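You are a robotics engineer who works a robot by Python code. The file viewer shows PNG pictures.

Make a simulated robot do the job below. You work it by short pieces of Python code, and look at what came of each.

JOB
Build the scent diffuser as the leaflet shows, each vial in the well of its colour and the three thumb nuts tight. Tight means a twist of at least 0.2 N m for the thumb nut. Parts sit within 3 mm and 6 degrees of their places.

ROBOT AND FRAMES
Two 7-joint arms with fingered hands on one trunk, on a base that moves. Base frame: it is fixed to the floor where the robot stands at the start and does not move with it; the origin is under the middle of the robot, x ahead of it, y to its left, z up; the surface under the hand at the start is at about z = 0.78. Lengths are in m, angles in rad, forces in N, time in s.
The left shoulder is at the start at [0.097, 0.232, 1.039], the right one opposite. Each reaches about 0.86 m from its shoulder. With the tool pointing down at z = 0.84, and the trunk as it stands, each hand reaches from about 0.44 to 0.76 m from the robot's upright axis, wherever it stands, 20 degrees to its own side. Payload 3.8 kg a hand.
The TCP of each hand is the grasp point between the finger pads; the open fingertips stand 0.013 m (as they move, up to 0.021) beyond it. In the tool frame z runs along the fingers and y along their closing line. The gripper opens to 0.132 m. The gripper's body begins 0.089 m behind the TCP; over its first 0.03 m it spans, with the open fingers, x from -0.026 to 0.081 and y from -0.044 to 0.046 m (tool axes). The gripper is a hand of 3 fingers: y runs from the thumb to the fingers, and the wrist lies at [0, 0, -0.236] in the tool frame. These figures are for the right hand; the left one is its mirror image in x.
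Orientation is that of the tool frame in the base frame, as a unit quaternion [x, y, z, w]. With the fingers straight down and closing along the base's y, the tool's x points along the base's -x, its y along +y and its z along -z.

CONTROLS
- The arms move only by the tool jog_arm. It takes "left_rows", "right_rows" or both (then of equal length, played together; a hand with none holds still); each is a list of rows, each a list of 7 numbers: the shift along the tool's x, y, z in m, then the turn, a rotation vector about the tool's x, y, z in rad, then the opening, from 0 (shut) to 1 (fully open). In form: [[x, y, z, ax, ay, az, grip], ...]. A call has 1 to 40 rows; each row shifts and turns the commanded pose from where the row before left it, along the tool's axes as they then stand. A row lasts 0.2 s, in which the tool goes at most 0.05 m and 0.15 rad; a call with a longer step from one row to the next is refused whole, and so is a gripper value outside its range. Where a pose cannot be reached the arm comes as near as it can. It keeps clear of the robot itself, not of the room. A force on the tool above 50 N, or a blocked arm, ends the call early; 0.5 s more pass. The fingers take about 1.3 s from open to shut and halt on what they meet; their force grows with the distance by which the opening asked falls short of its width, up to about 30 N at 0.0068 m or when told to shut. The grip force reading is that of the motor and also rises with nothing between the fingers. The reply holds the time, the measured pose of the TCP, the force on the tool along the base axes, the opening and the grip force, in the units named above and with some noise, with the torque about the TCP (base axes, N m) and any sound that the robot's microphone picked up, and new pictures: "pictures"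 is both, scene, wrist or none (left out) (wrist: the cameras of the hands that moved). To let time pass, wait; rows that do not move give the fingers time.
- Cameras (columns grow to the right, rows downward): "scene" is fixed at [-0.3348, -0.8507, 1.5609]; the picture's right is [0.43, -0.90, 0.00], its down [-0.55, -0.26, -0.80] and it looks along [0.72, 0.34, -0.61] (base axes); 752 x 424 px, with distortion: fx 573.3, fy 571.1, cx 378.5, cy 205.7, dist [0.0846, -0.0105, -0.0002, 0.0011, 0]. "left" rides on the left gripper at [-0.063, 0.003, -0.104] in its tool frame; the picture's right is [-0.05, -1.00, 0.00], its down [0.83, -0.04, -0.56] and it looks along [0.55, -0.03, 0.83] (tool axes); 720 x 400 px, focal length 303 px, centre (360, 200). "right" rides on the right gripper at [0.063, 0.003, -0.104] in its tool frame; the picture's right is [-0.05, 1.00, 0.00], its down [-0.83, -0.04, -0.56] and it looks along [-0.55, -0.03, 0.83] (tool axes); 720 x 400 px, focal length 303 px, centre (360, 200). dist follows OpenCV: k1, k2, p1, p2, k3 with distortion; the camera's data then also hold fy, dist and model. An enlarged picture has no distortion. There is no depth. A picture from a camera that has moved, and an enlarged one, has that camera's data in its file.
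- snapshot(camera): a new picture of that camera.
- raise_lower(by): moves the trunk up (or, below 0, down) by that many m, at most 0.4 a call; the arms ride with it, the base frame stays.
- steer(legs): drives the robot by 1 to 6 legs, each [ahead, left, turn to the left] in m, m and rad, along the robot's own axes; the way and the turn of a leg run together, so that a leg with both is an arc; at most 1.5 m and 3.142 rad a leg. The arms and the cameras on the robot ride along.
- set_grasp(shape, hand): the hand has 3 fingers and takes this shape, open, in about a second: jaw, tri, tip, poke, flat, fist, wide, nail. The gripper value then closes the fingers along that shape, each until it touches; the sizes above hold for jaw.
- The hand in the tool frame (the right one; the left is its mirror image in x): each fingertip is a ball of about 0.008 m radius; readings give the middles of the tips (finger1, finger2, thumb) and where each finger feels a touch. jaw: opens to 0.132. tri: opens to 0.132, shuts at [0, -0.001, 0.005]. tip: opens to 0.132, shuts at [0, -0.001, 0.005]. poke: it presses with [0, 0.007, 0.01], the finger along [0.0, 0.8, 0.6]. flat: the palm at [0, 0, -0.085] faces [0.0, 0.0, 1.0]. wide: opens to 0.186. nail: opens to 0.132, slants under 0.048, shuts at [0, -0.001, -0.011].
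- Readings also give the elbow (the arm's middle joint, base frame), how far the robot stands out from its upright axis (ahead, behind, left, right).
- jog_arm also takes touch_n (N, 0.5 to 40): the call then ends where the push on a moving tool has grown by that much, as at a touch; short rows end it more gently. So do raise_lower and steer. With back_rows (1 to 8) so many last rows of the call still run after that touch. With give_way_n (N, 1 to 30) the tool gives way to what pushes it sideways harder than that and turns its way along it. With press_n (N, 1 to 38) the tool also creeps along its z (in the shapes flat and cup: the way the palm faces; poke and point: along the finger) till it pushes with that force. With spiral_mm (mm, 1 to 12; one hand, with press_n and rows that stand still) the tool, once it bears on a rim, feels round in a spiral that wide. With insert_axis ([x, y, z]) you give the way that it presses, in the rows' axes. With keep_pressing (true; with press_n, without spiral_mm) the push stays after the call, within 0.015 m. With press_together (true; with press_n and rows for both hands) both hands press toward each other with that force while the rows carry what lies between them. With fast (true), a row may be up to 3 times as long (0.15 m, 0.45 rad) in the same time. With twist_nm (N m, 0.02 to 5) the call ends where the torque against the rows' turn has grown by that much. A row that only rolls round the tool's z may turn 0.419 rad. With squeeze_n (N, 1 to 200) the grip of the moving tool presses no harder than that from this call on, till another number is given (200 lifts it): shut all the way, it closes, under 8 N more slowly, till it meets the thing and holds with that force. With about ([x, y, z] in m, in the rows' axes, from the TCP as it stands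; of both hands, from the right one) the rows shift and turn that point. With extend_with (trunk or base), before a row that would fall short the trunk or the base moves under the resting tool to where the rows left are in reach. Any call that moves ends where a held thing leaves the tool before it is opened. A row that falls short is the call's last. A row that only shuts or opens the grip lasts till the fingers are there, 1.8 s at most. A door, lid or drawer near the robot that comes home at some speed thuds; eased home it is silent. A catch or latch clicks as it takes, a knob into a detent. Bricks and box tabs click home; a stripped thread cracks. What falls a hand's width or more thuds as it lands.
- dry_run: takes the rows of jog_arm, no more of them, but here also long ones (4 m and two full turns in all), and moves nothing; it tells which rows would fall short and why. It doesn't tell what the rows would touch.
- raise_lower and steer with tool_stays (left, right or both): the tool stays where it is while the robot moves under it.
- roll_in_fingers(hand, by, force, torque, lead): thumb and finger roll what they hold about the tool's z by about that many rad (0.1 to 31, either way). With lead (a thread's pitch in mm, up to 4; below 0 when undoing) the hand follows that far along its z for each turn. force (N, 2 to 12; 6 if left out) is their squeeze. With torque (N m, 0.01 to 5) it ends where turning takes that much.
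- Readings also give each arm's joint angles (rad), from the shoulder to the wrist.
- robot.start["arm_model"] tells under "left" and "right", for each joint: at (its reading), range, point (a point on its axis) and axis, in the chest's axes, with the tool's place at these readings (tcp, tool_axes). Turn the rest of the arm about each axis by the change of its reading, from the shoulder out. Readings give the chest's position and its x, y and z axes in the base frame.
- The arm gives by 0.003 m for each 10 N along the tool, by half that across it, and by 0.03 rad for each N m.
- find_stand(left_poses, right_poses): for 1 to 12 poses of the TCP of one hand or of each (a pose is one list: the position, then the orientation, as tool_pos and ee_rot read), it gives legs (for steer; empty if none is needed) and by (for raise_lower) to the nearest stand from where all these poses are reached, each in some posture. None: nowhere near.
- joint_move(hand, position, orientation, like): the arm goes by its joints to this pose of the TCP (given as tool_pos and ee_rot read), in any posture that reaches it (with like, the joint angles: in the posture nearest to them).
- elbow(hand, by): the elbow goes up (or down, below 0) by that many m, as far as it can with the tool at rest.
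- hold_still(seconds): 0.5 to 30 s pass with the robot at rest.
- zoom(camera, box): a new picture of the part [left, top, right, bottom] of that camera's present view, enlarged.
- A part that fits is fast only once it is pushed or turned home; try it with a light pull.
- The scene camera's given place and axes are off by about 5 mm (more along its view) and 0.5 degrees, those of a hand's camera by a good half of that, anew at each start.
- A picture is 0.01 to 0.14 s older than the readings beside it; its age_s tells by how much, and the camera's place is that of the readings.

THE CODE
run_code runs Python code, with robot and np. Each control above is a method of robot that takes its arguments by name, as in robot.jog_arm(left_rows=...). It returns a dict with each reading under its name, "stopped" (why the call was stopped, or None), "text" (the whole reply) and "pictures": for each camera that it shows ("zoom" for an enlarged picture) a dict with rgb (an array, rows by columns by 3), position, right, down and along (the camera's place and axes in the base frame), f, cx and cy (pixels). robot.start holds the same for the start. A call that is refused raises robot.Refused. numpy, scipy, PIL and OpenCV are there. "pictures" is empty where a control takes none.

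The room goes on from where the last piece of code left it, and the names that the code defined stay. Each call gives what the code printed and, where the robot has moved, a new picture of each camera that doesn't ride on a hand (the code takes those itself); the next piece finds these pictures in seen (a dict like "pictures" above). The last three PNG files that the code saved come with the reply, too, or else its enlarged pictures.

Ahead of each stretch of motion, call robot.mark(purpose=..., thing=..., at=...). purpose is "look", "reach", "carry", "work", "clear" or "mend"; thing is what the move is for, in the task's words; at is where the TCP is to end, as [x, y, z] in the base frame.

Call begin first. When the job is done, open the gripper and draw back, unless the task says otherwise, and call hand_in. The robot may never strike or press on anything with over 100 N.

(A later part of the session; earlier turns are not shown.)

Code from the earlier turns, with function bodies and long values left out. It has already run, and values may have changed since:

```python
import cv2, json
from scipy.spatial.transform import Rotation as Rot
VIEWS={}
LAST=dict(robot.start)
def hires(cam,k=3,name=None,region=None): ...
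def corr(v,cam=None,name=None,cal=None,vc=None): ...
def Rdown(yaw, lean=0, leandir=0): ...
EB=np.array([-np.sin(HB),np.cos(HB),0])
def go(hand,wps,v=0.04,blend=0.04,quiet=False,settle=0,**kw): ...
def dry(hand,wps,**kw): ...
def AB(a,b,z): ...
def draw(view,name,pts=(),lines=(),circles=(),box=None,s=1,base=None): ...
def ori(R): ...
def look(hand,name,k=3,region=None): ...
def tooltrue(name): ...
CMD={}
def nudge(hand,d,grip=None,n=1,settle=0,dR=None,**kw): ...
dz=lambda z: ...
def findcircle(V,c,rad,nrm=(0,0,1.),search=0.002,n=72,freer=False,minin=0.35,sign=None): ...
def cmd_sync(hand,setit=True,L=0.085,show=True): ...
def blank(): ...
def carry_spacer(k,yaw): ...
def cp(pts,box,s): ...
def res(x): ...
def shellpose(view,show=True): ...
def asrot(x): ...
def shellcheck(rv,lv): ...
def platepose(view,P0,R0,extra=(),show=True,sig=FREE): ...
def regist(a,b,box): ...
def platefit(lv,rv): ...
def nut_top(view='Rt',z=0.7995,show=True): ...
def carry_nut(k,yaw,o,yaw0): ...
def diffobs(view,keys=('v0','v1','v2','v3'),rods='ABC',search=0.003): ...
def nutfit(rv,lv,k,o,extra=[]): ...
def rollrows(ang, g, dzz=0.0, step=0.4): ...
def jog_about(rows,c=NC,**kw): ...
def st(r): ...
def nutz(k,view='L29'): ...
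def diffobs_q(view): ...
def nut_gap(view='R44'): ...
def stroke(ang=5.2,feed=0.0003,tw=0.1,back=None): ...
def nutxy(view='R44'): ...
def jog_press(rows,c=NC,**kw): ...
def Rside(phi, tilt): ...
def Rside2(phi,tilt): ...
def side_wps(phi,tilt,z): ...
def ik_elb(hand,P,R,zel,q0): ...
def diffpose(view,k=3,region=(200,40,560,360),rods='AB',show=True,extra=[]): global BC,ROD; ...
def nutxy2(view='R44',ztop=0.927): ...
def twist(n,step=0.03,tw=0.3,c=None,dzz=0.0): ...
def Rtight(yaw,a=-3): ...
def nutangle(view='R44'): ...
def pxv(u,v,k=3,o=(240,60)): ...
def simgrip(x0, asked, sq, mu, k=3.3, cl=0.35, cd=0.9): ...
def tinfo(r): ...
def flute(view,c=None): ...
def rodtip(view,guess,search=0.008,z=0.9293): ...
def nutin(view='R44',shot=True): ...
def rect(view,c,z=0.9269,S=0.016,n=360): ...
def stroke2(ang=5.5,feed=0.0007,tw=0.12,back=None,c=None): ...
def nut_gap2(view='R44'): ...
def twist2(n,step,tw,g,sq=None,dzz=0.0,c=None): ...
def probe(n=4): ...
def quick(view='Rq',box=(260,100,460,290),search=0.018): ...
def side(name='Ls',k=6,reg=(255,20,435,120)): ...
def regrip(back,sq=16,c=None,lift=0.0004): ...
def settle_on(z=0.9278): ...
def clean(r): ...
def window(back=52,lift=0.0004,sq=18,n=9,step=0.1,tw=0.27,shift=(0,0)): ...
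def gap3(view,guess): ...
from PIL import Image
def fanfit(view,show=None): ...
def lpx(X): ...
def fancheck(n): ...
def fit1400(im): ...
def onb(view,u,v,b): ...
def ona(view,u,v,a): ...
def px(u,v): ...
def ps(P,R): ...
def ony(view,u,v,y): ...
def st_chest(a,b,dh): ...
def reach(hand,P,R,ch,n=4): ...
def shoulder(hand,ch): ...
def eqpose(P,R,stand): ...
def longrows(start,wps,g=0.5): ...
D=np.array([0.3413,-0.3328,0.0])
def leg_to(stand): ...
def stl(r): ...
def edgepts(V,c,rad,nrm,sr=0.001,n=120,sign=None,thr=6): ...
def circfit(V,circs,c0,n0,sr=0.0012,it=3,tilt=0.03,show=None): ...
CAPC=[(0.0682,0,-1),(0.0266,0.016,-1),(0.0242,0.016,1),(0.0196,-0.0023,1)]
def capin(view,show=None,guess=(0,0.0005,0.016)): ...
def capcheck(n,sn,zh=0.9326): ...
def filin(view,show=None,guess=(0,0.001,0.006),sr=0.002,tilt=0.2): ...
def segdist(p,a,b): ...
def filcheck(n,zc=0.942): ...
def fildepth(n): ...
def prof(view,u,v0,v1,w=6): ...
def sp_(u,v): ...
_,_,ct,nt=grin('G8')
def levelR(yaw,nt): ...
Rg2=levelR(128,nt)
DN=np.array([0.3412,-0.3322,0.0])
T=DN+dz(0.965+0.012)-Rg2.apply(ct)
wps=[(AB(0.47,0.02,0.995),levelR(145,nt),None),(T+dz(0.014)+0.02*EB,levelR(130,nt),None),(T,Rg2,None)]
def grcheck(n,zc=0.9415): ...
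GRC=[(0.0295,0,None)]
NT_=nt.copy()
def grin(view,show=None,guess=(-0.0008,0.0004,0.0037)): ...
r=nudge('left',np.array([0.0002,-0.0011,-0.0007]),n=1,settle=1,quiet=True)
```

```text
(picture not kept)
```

```python
robot.mark(purpose='work',thing='grille',at=[0.341,-0.3335,0.9635])
r=nudge('left',np.array([-0.0003,0.0003,-0.0145]),n=9,settle=1,quiet=True,touch_n=4); stl(r)
d=grcheck('G12'); print(CMD['left'][0])
```

```text
stop stopped in row 10 (left hand): the force on the tool changed by as much as was asked; the commanded pose now lies on the row's line, as far along as the tool got t 881.1 P [0.3414, -0.3342, 0.963] F [0.9, 1.2, 0.6] T [0.02, -0.01, 0.05] gap 0.0526 gf 4.4 q [1.85, 0.84, -1.15, 1.97, -1.48, 1.7, 0.54] snap
   tips [[-0.012, 0.0341, 0.0053], [0.0115, 0.0341, 0.0044], [-0.0005, -0.0339, 0.0038]] [[-0.01, 0.0281, 0.0054], [0.009, 0.0283, 0.0045], [0.0006, -0.0294, 0.004]]
cap [ 0.3417 -0.3327  0.9424] [-0.0006  0.0012  1.    ] [62] 0.005653788086867895
G12 TCP [ 0.341  -0.3338  0.9633] grille top [ 0.3416 -0.3327  0.961 ] n [-0.0027 -0.0022  1.    ] | tool [-1.1032  0.5126  2.327 ] [-0.0379  0.0125 -0.9992] [105] 0.02
bottom above cap top 6.6 grille-cap mm [-0.01  0.06] in tool [-0.03  0.06  0.  ]
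[ 0.341  -0.3338  0.9633]
at 881 s; pictures: scene, a1.png, a2.png
```

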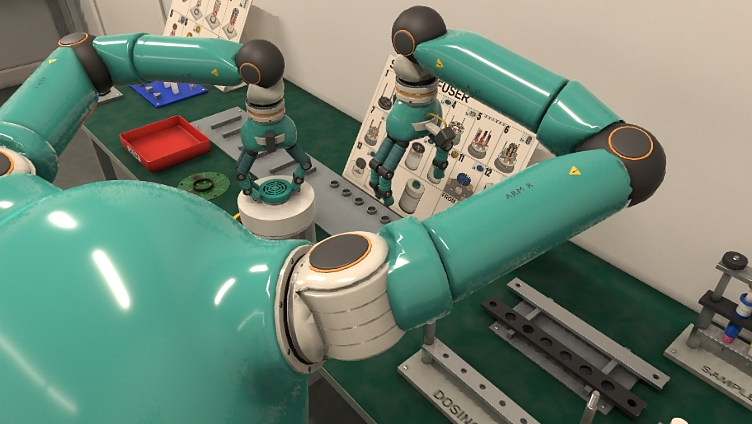

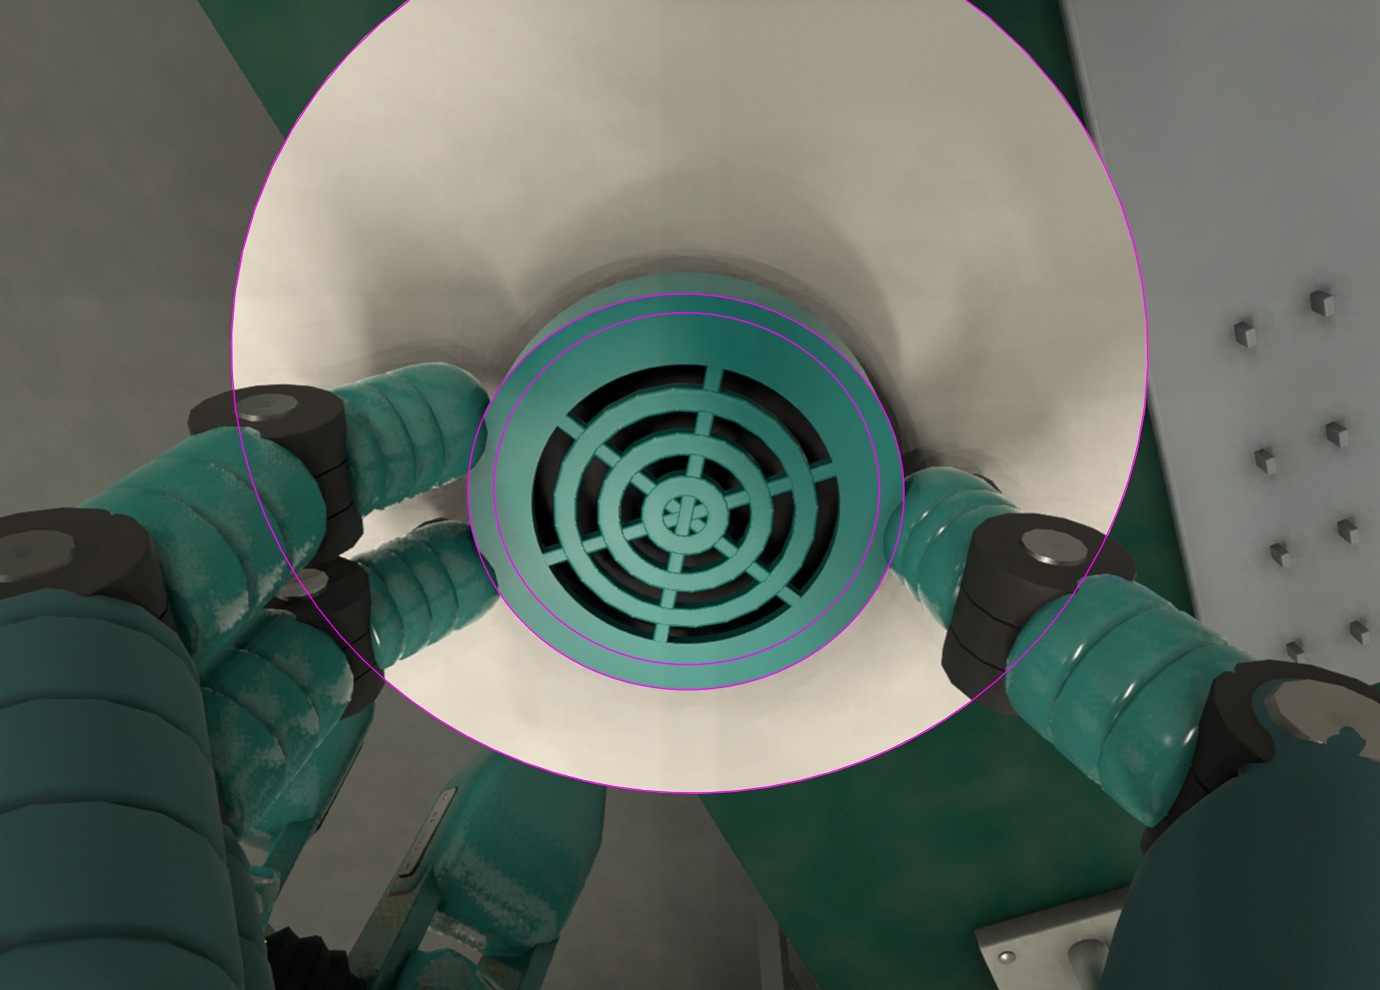

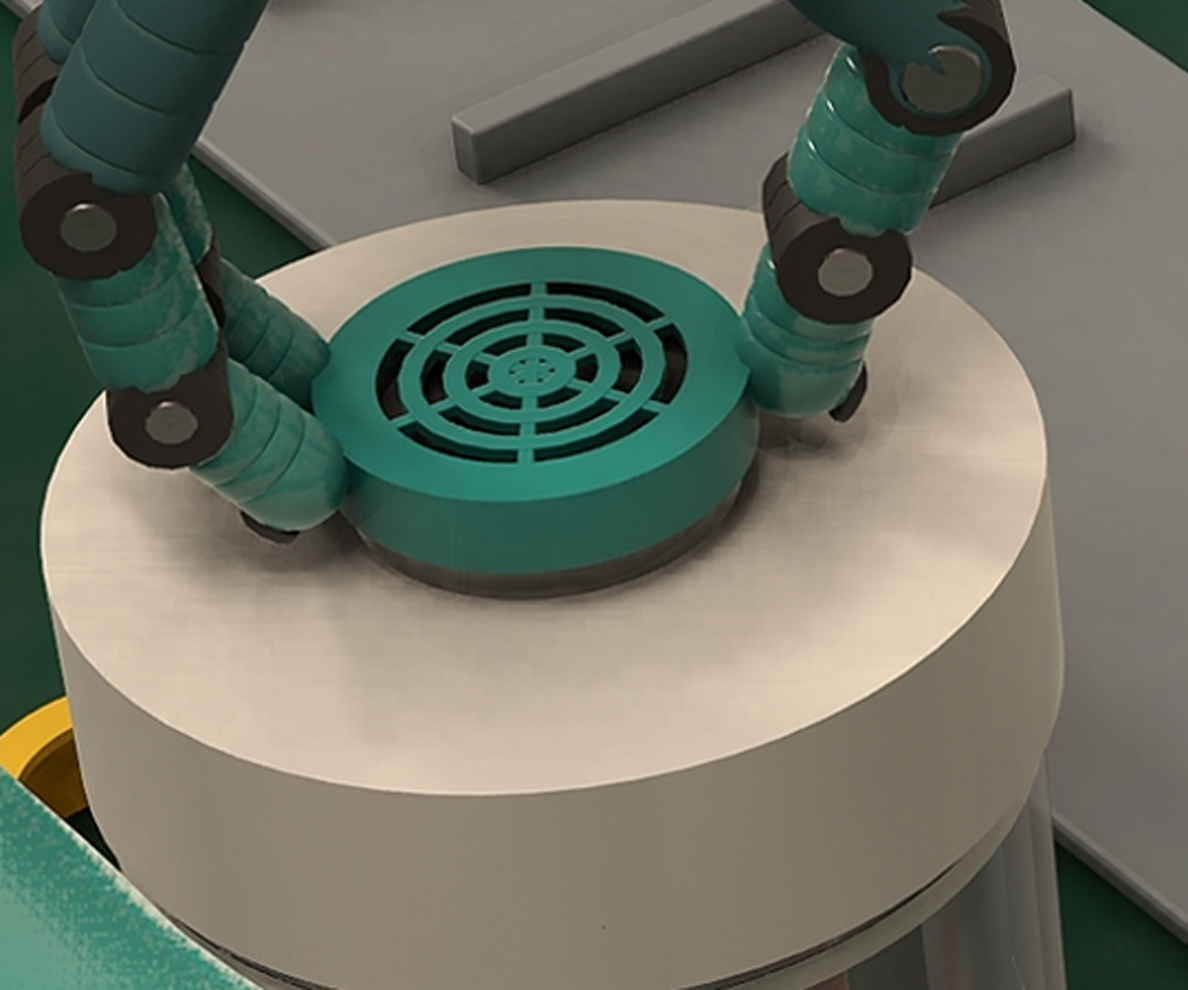

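```python
robot.mark(purpose='clear',thing='grille',at=[float(v) for v in AB(0.47,0.06,1.03)])
r=nudge('left',np.zeros(3),grip=0.072/0.186,n=1,quiet=True); stl(r)
cmd_sync('left'); P0_=CMD['left'][0]
wps=[(P0_+dz(0.04),Rdown(128),0.085/0.186,0.018),(AB(0.47,0.06,1.03),Rdown(150),0.11/0.186)]
dry('left',wps,v=0.04,blend=0.012)
r=go('left',wps,v=0.04,blend=0.012,quiet=True,settle=1); stl(r)
look('left','E1',2); Image.fromarray(VIEWS['E1']['rgb'][::-1,::-1]).save('a1.png')
look('right','E2',2); Image.fromarray(VIEWS['E2']['rgb'][::-1,::-1]).save('a2.png')
v,_=hires('scene',6,'S113',(215,160,335,250)); Image.fromarray(cv2.resize(v['rgb'],None,fx=1.8,fy=1.8,interpolation=cv2.INTER_CUBIC)).save('a3.png')
Vs=corr('S113'); print('cap',circfit(Vs,CAPC[:1],D+dz(0.9412),[0,0,1.],sr=0.002)); print('grille',circfit(Vs,[(0.0295,0,None),(0.0209,0,None)],np.array([0.3427,-0.3314,0.9597]),[0,0,1.],sr=0.0012))
```

```text
stop None t 882.3 P [0.3413, -0.3343, 0.9626] F [0.3, 0.2, 0.0] T [0.01, -0.02, -0.02] gap 0.0703 gf 0.0 q [1.85, 0.84, -1.15, 1.97, -1.48, 1.7, 0.54] None
   tips [[-0.0122, 0.0438, 0.0046], [0.0111, 0.0427, 0.0052], [-0.0006, -0.0449, 0.0042]] None
cmd [ 0.3407 -0.3341  0.9628] yaw 127.97 z [ 0.0256  0.0374 -0.999 ] n 13 res 0.20 | was [ 0.341  -0.3338  0.9633] yaw 127.92 z [ 0.0249  0.0353 -0.9991]
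10 every row is in reach
left fingertips at the last pose, as now bent (base frame): [[0.423, -0.1, 1.025], [0.412, -0.121, 1.025], [0.494, -0.154, 1.026]]
stop None t 884.7 P [0.4542, -0.1309, 1.031] F [0.5, 0.4, -1.1] T [-0.02, -0.01, -0.03] gap 0.1091 gf 0.0 q [1.82, 1.16, -1.06, 1.48, -1.44, 1.82, 0.16] None
   tips [[-0.0116, 0.0625, 0.0044], [0.012, 0.0626, 0.0046], [0.0002, -0.0638, 0.0045]] None
cap (array([ 0.3422, -0.3317,  0.9417]), array([0.001 , 0.0002, 1.    ]), [120], 0.04092784350907819)
grille (array([ 0.342 , -0.3319,  0.9605]), array([0.0002, 0.0008, 1.    ]), [102, 109], 0.04757524742860994)
at 885 s; pictures: scene, a1.png, a2.png, a3.png
```

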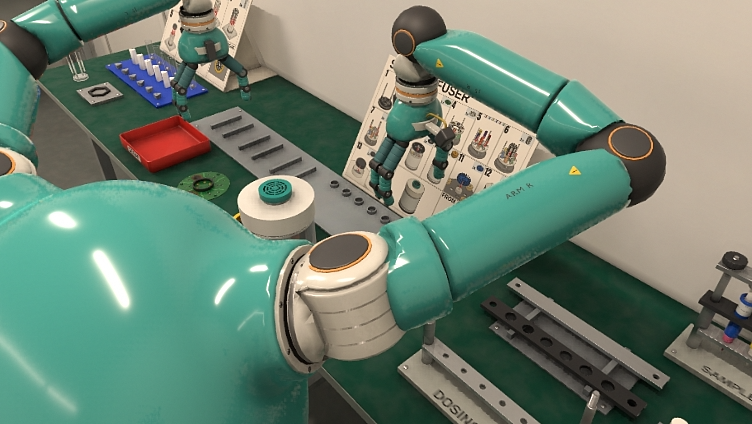

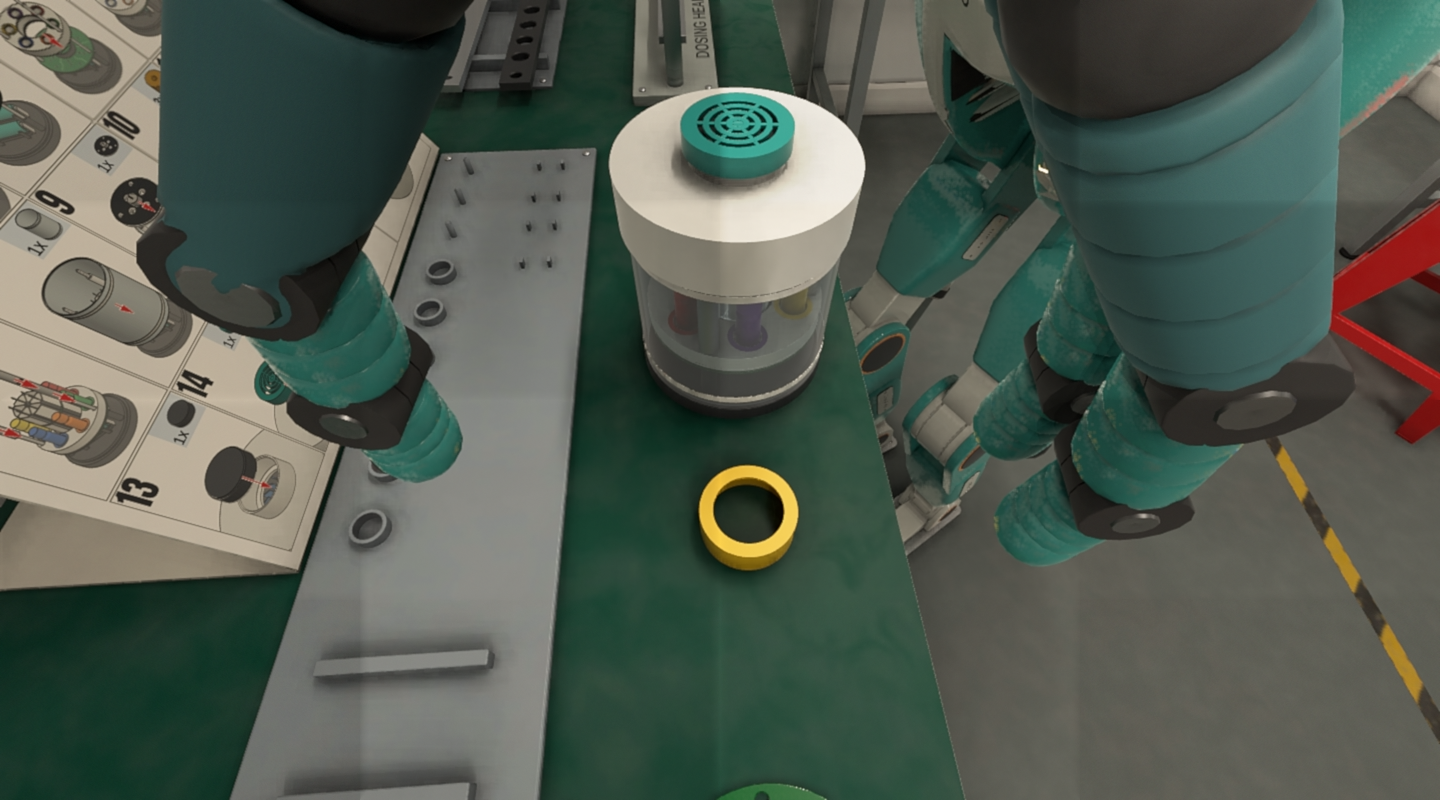

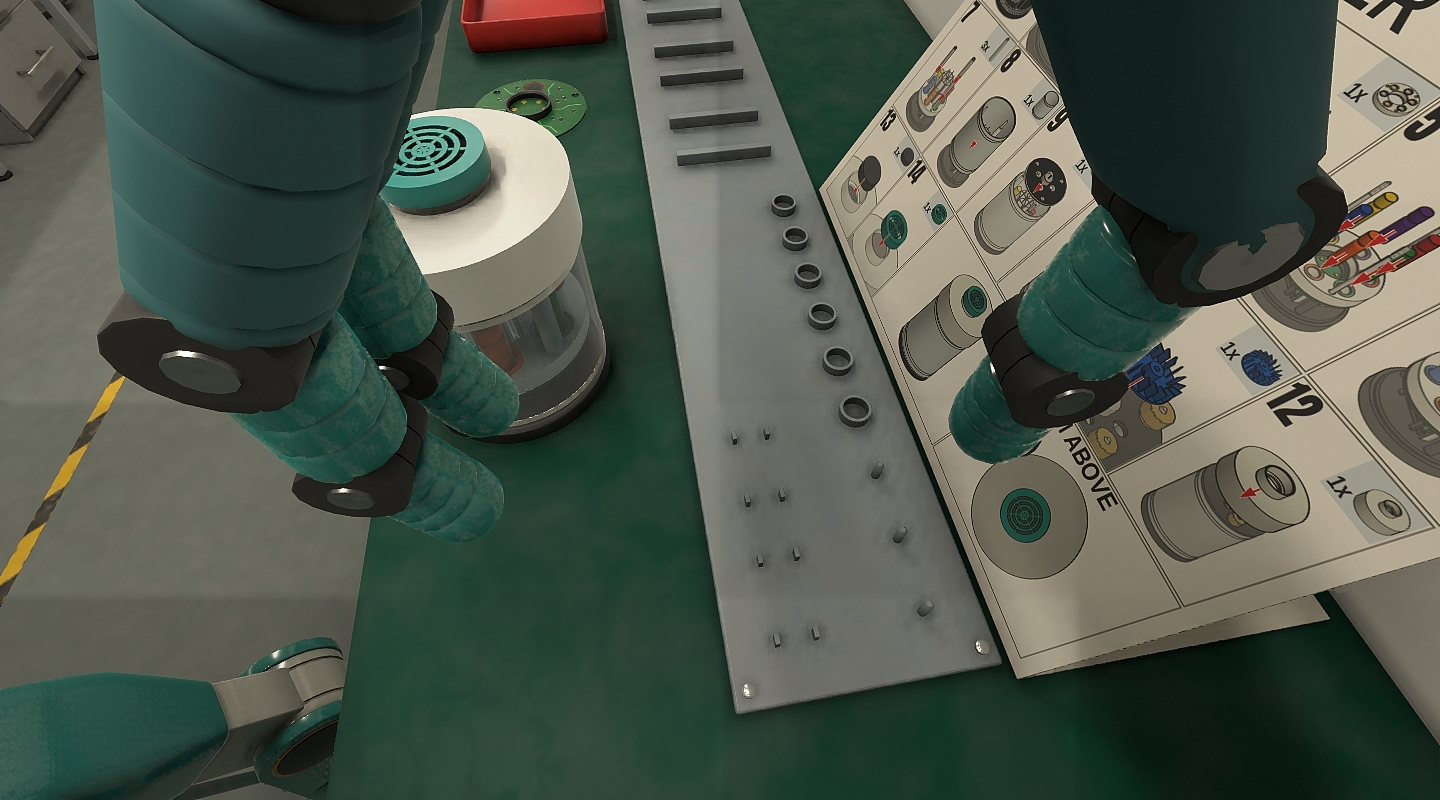

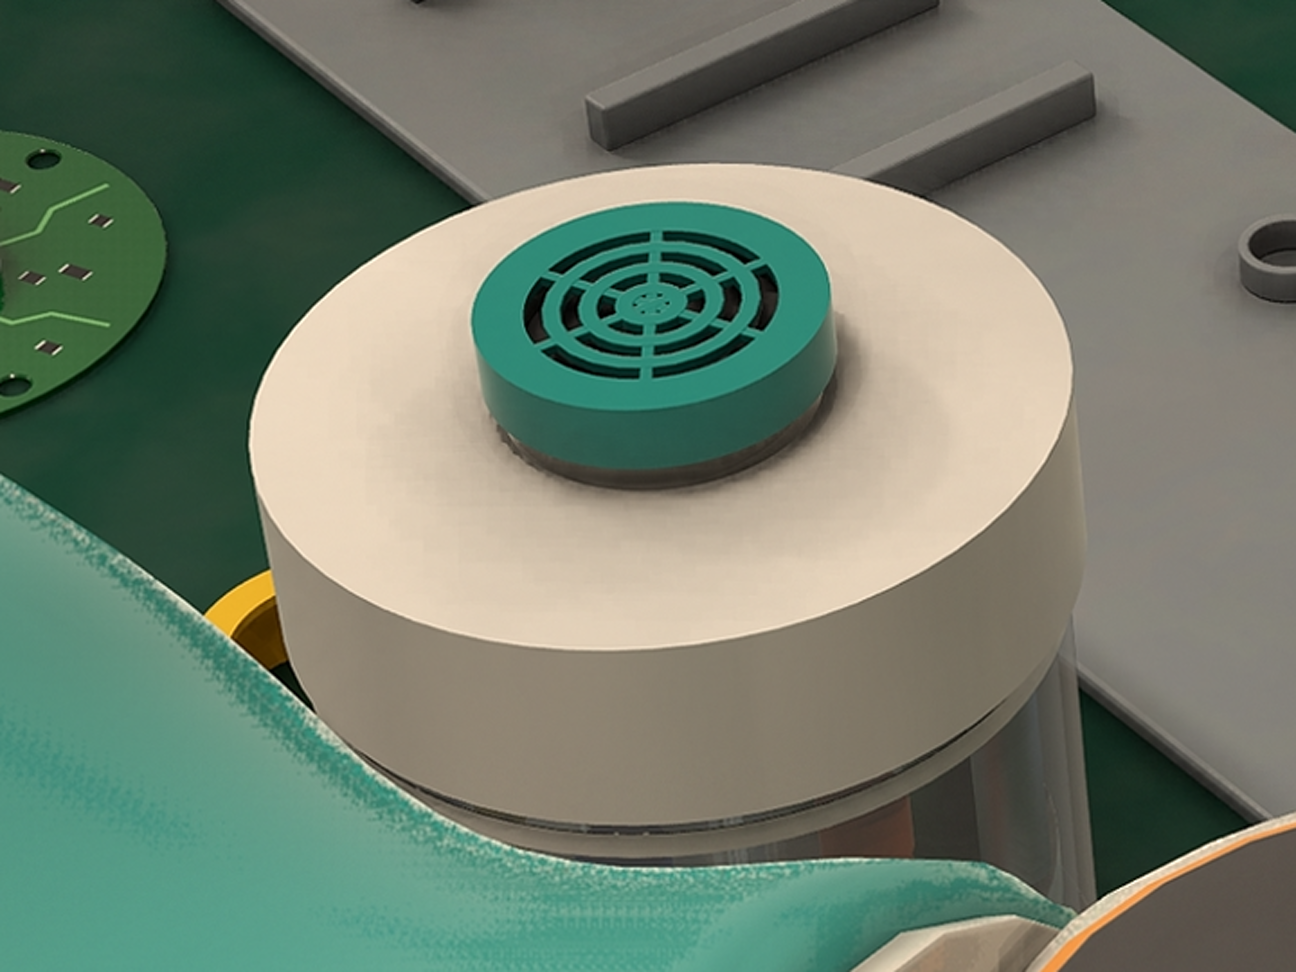

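```python
look('left','E3',6,(270,180,430,370)); im=VIEWS['E3']['rgb'][::-1,::-1].astype(np.float32); Image.fromarray((255*(im/255)**0.8).astype(np.uint8)).save('a1.png')
V=corr('E1'); print('tape',findcircle(V,np.array([0.3986,-0.2004,0.80]),0.027,search=0.005,freer=True))
v,_=hires('scene',3,'S114',(0,0,480,260))
a_=VIEWS['S0']['rgb'][:780,:1440]; b_=VIEWS['S108']['rgb']
Image.fromarray(np.vstack([cv2.resize(a_,None,fx=0.85,fy=0.85,interpolation=cv2.INTER_AREA),cv2.resize(v['rgb'],None,fx=0.85,fy=0.85,interpolation=cv2.INTER_AREA)])).save('a2.png')
print(LAST['left_force'],LAST['right_force'],LAST.get('left_touch'),LAST.get('right_touch'),LAST['left_finger_gap'],LAST['right_finger_gap'])
```

```text
tape (array([ 0.398 , -0.2023,  0.8   ]), np.float64(0.02963805753327768), np.float64(0.9027777777777778))
[0.5, 0.4, -1.1] [-0.2, -0.7, 0.1] [[-0.01, 0.0281, 0.0054], [0.009, 0.0283, 0.0045], [0.0006, -0.0294, 0.004]] [[0.0128, 0.0089, 0.0153], [-0.0095, 0.0095, 0.0144], [0.0017, -0.012, 0.0145]] 0.1091 0.0893
at 885 s; pictures: a1.png, a2.png
```

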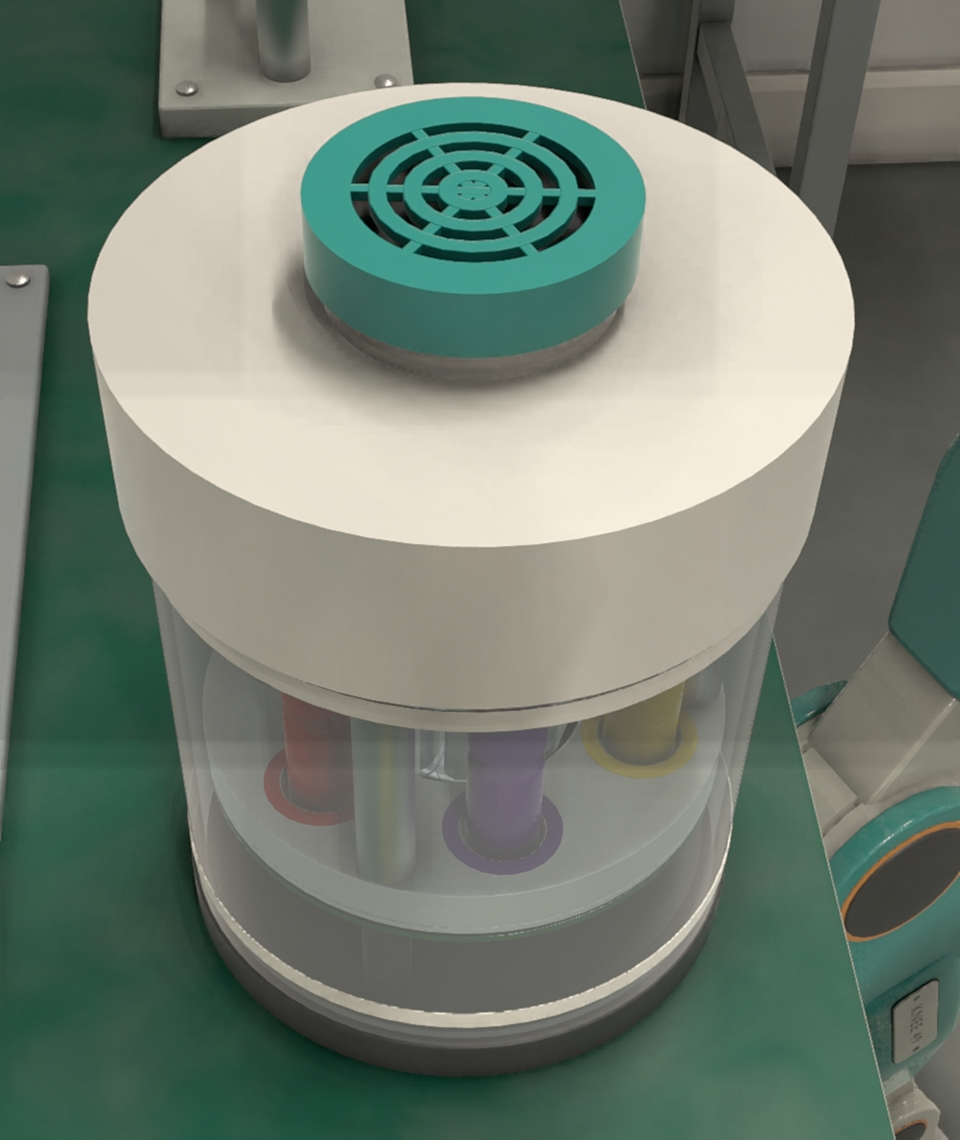

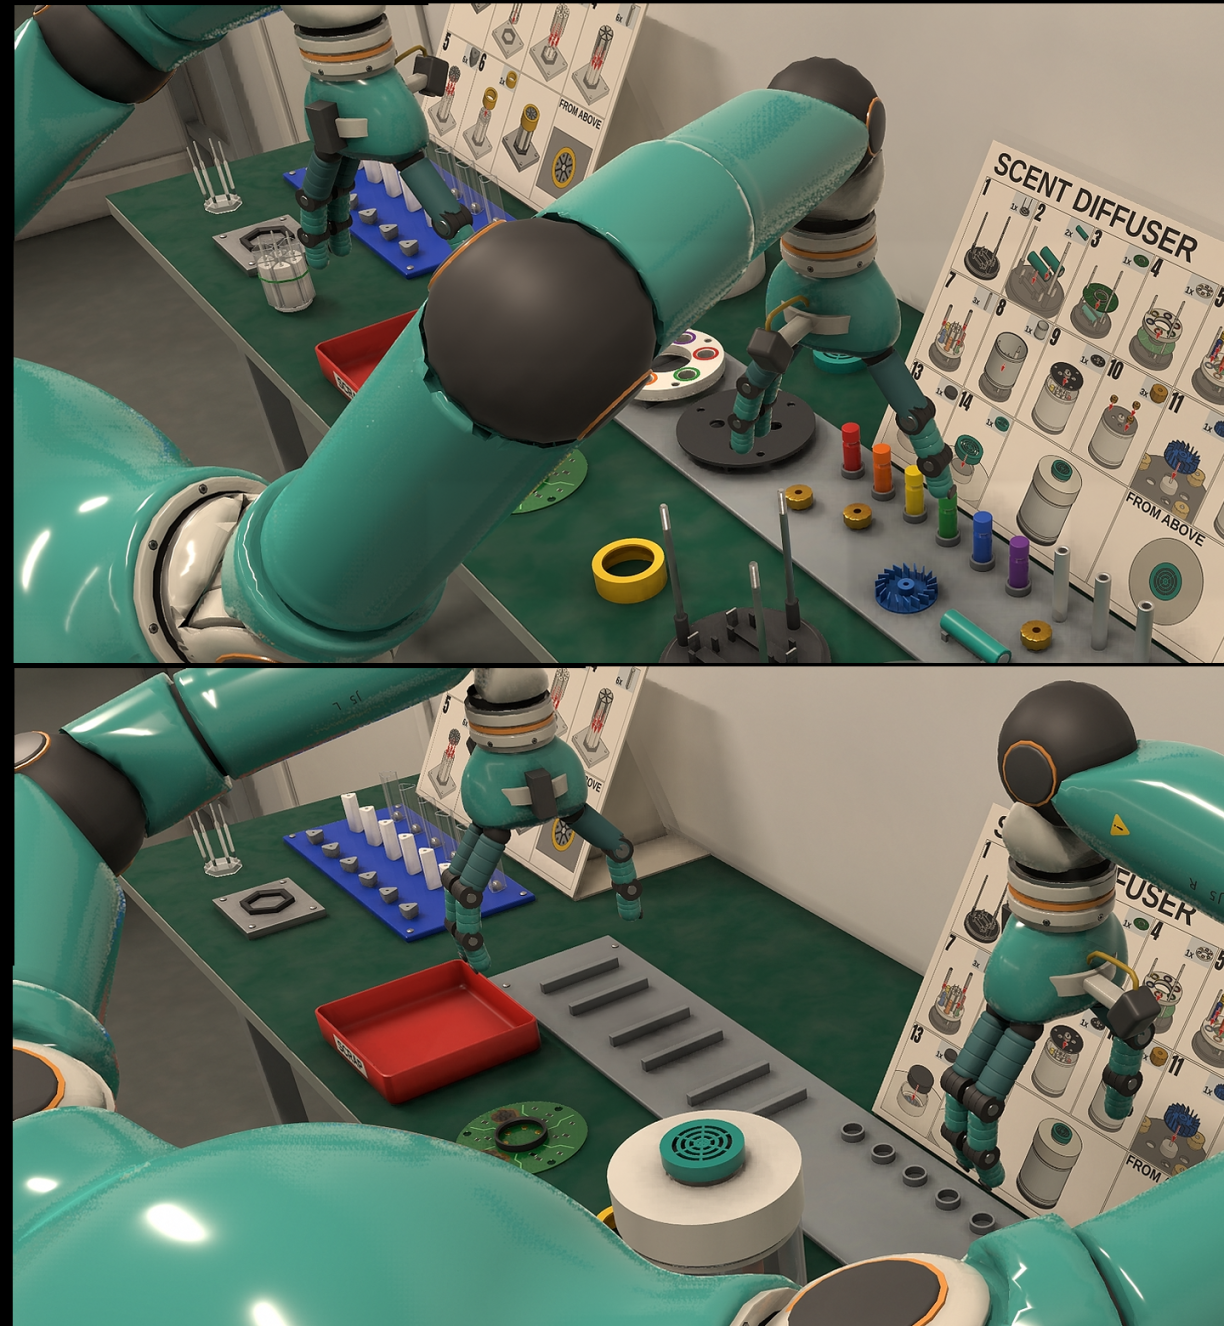

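Request:
hand_in()

```text
Handed in.
```

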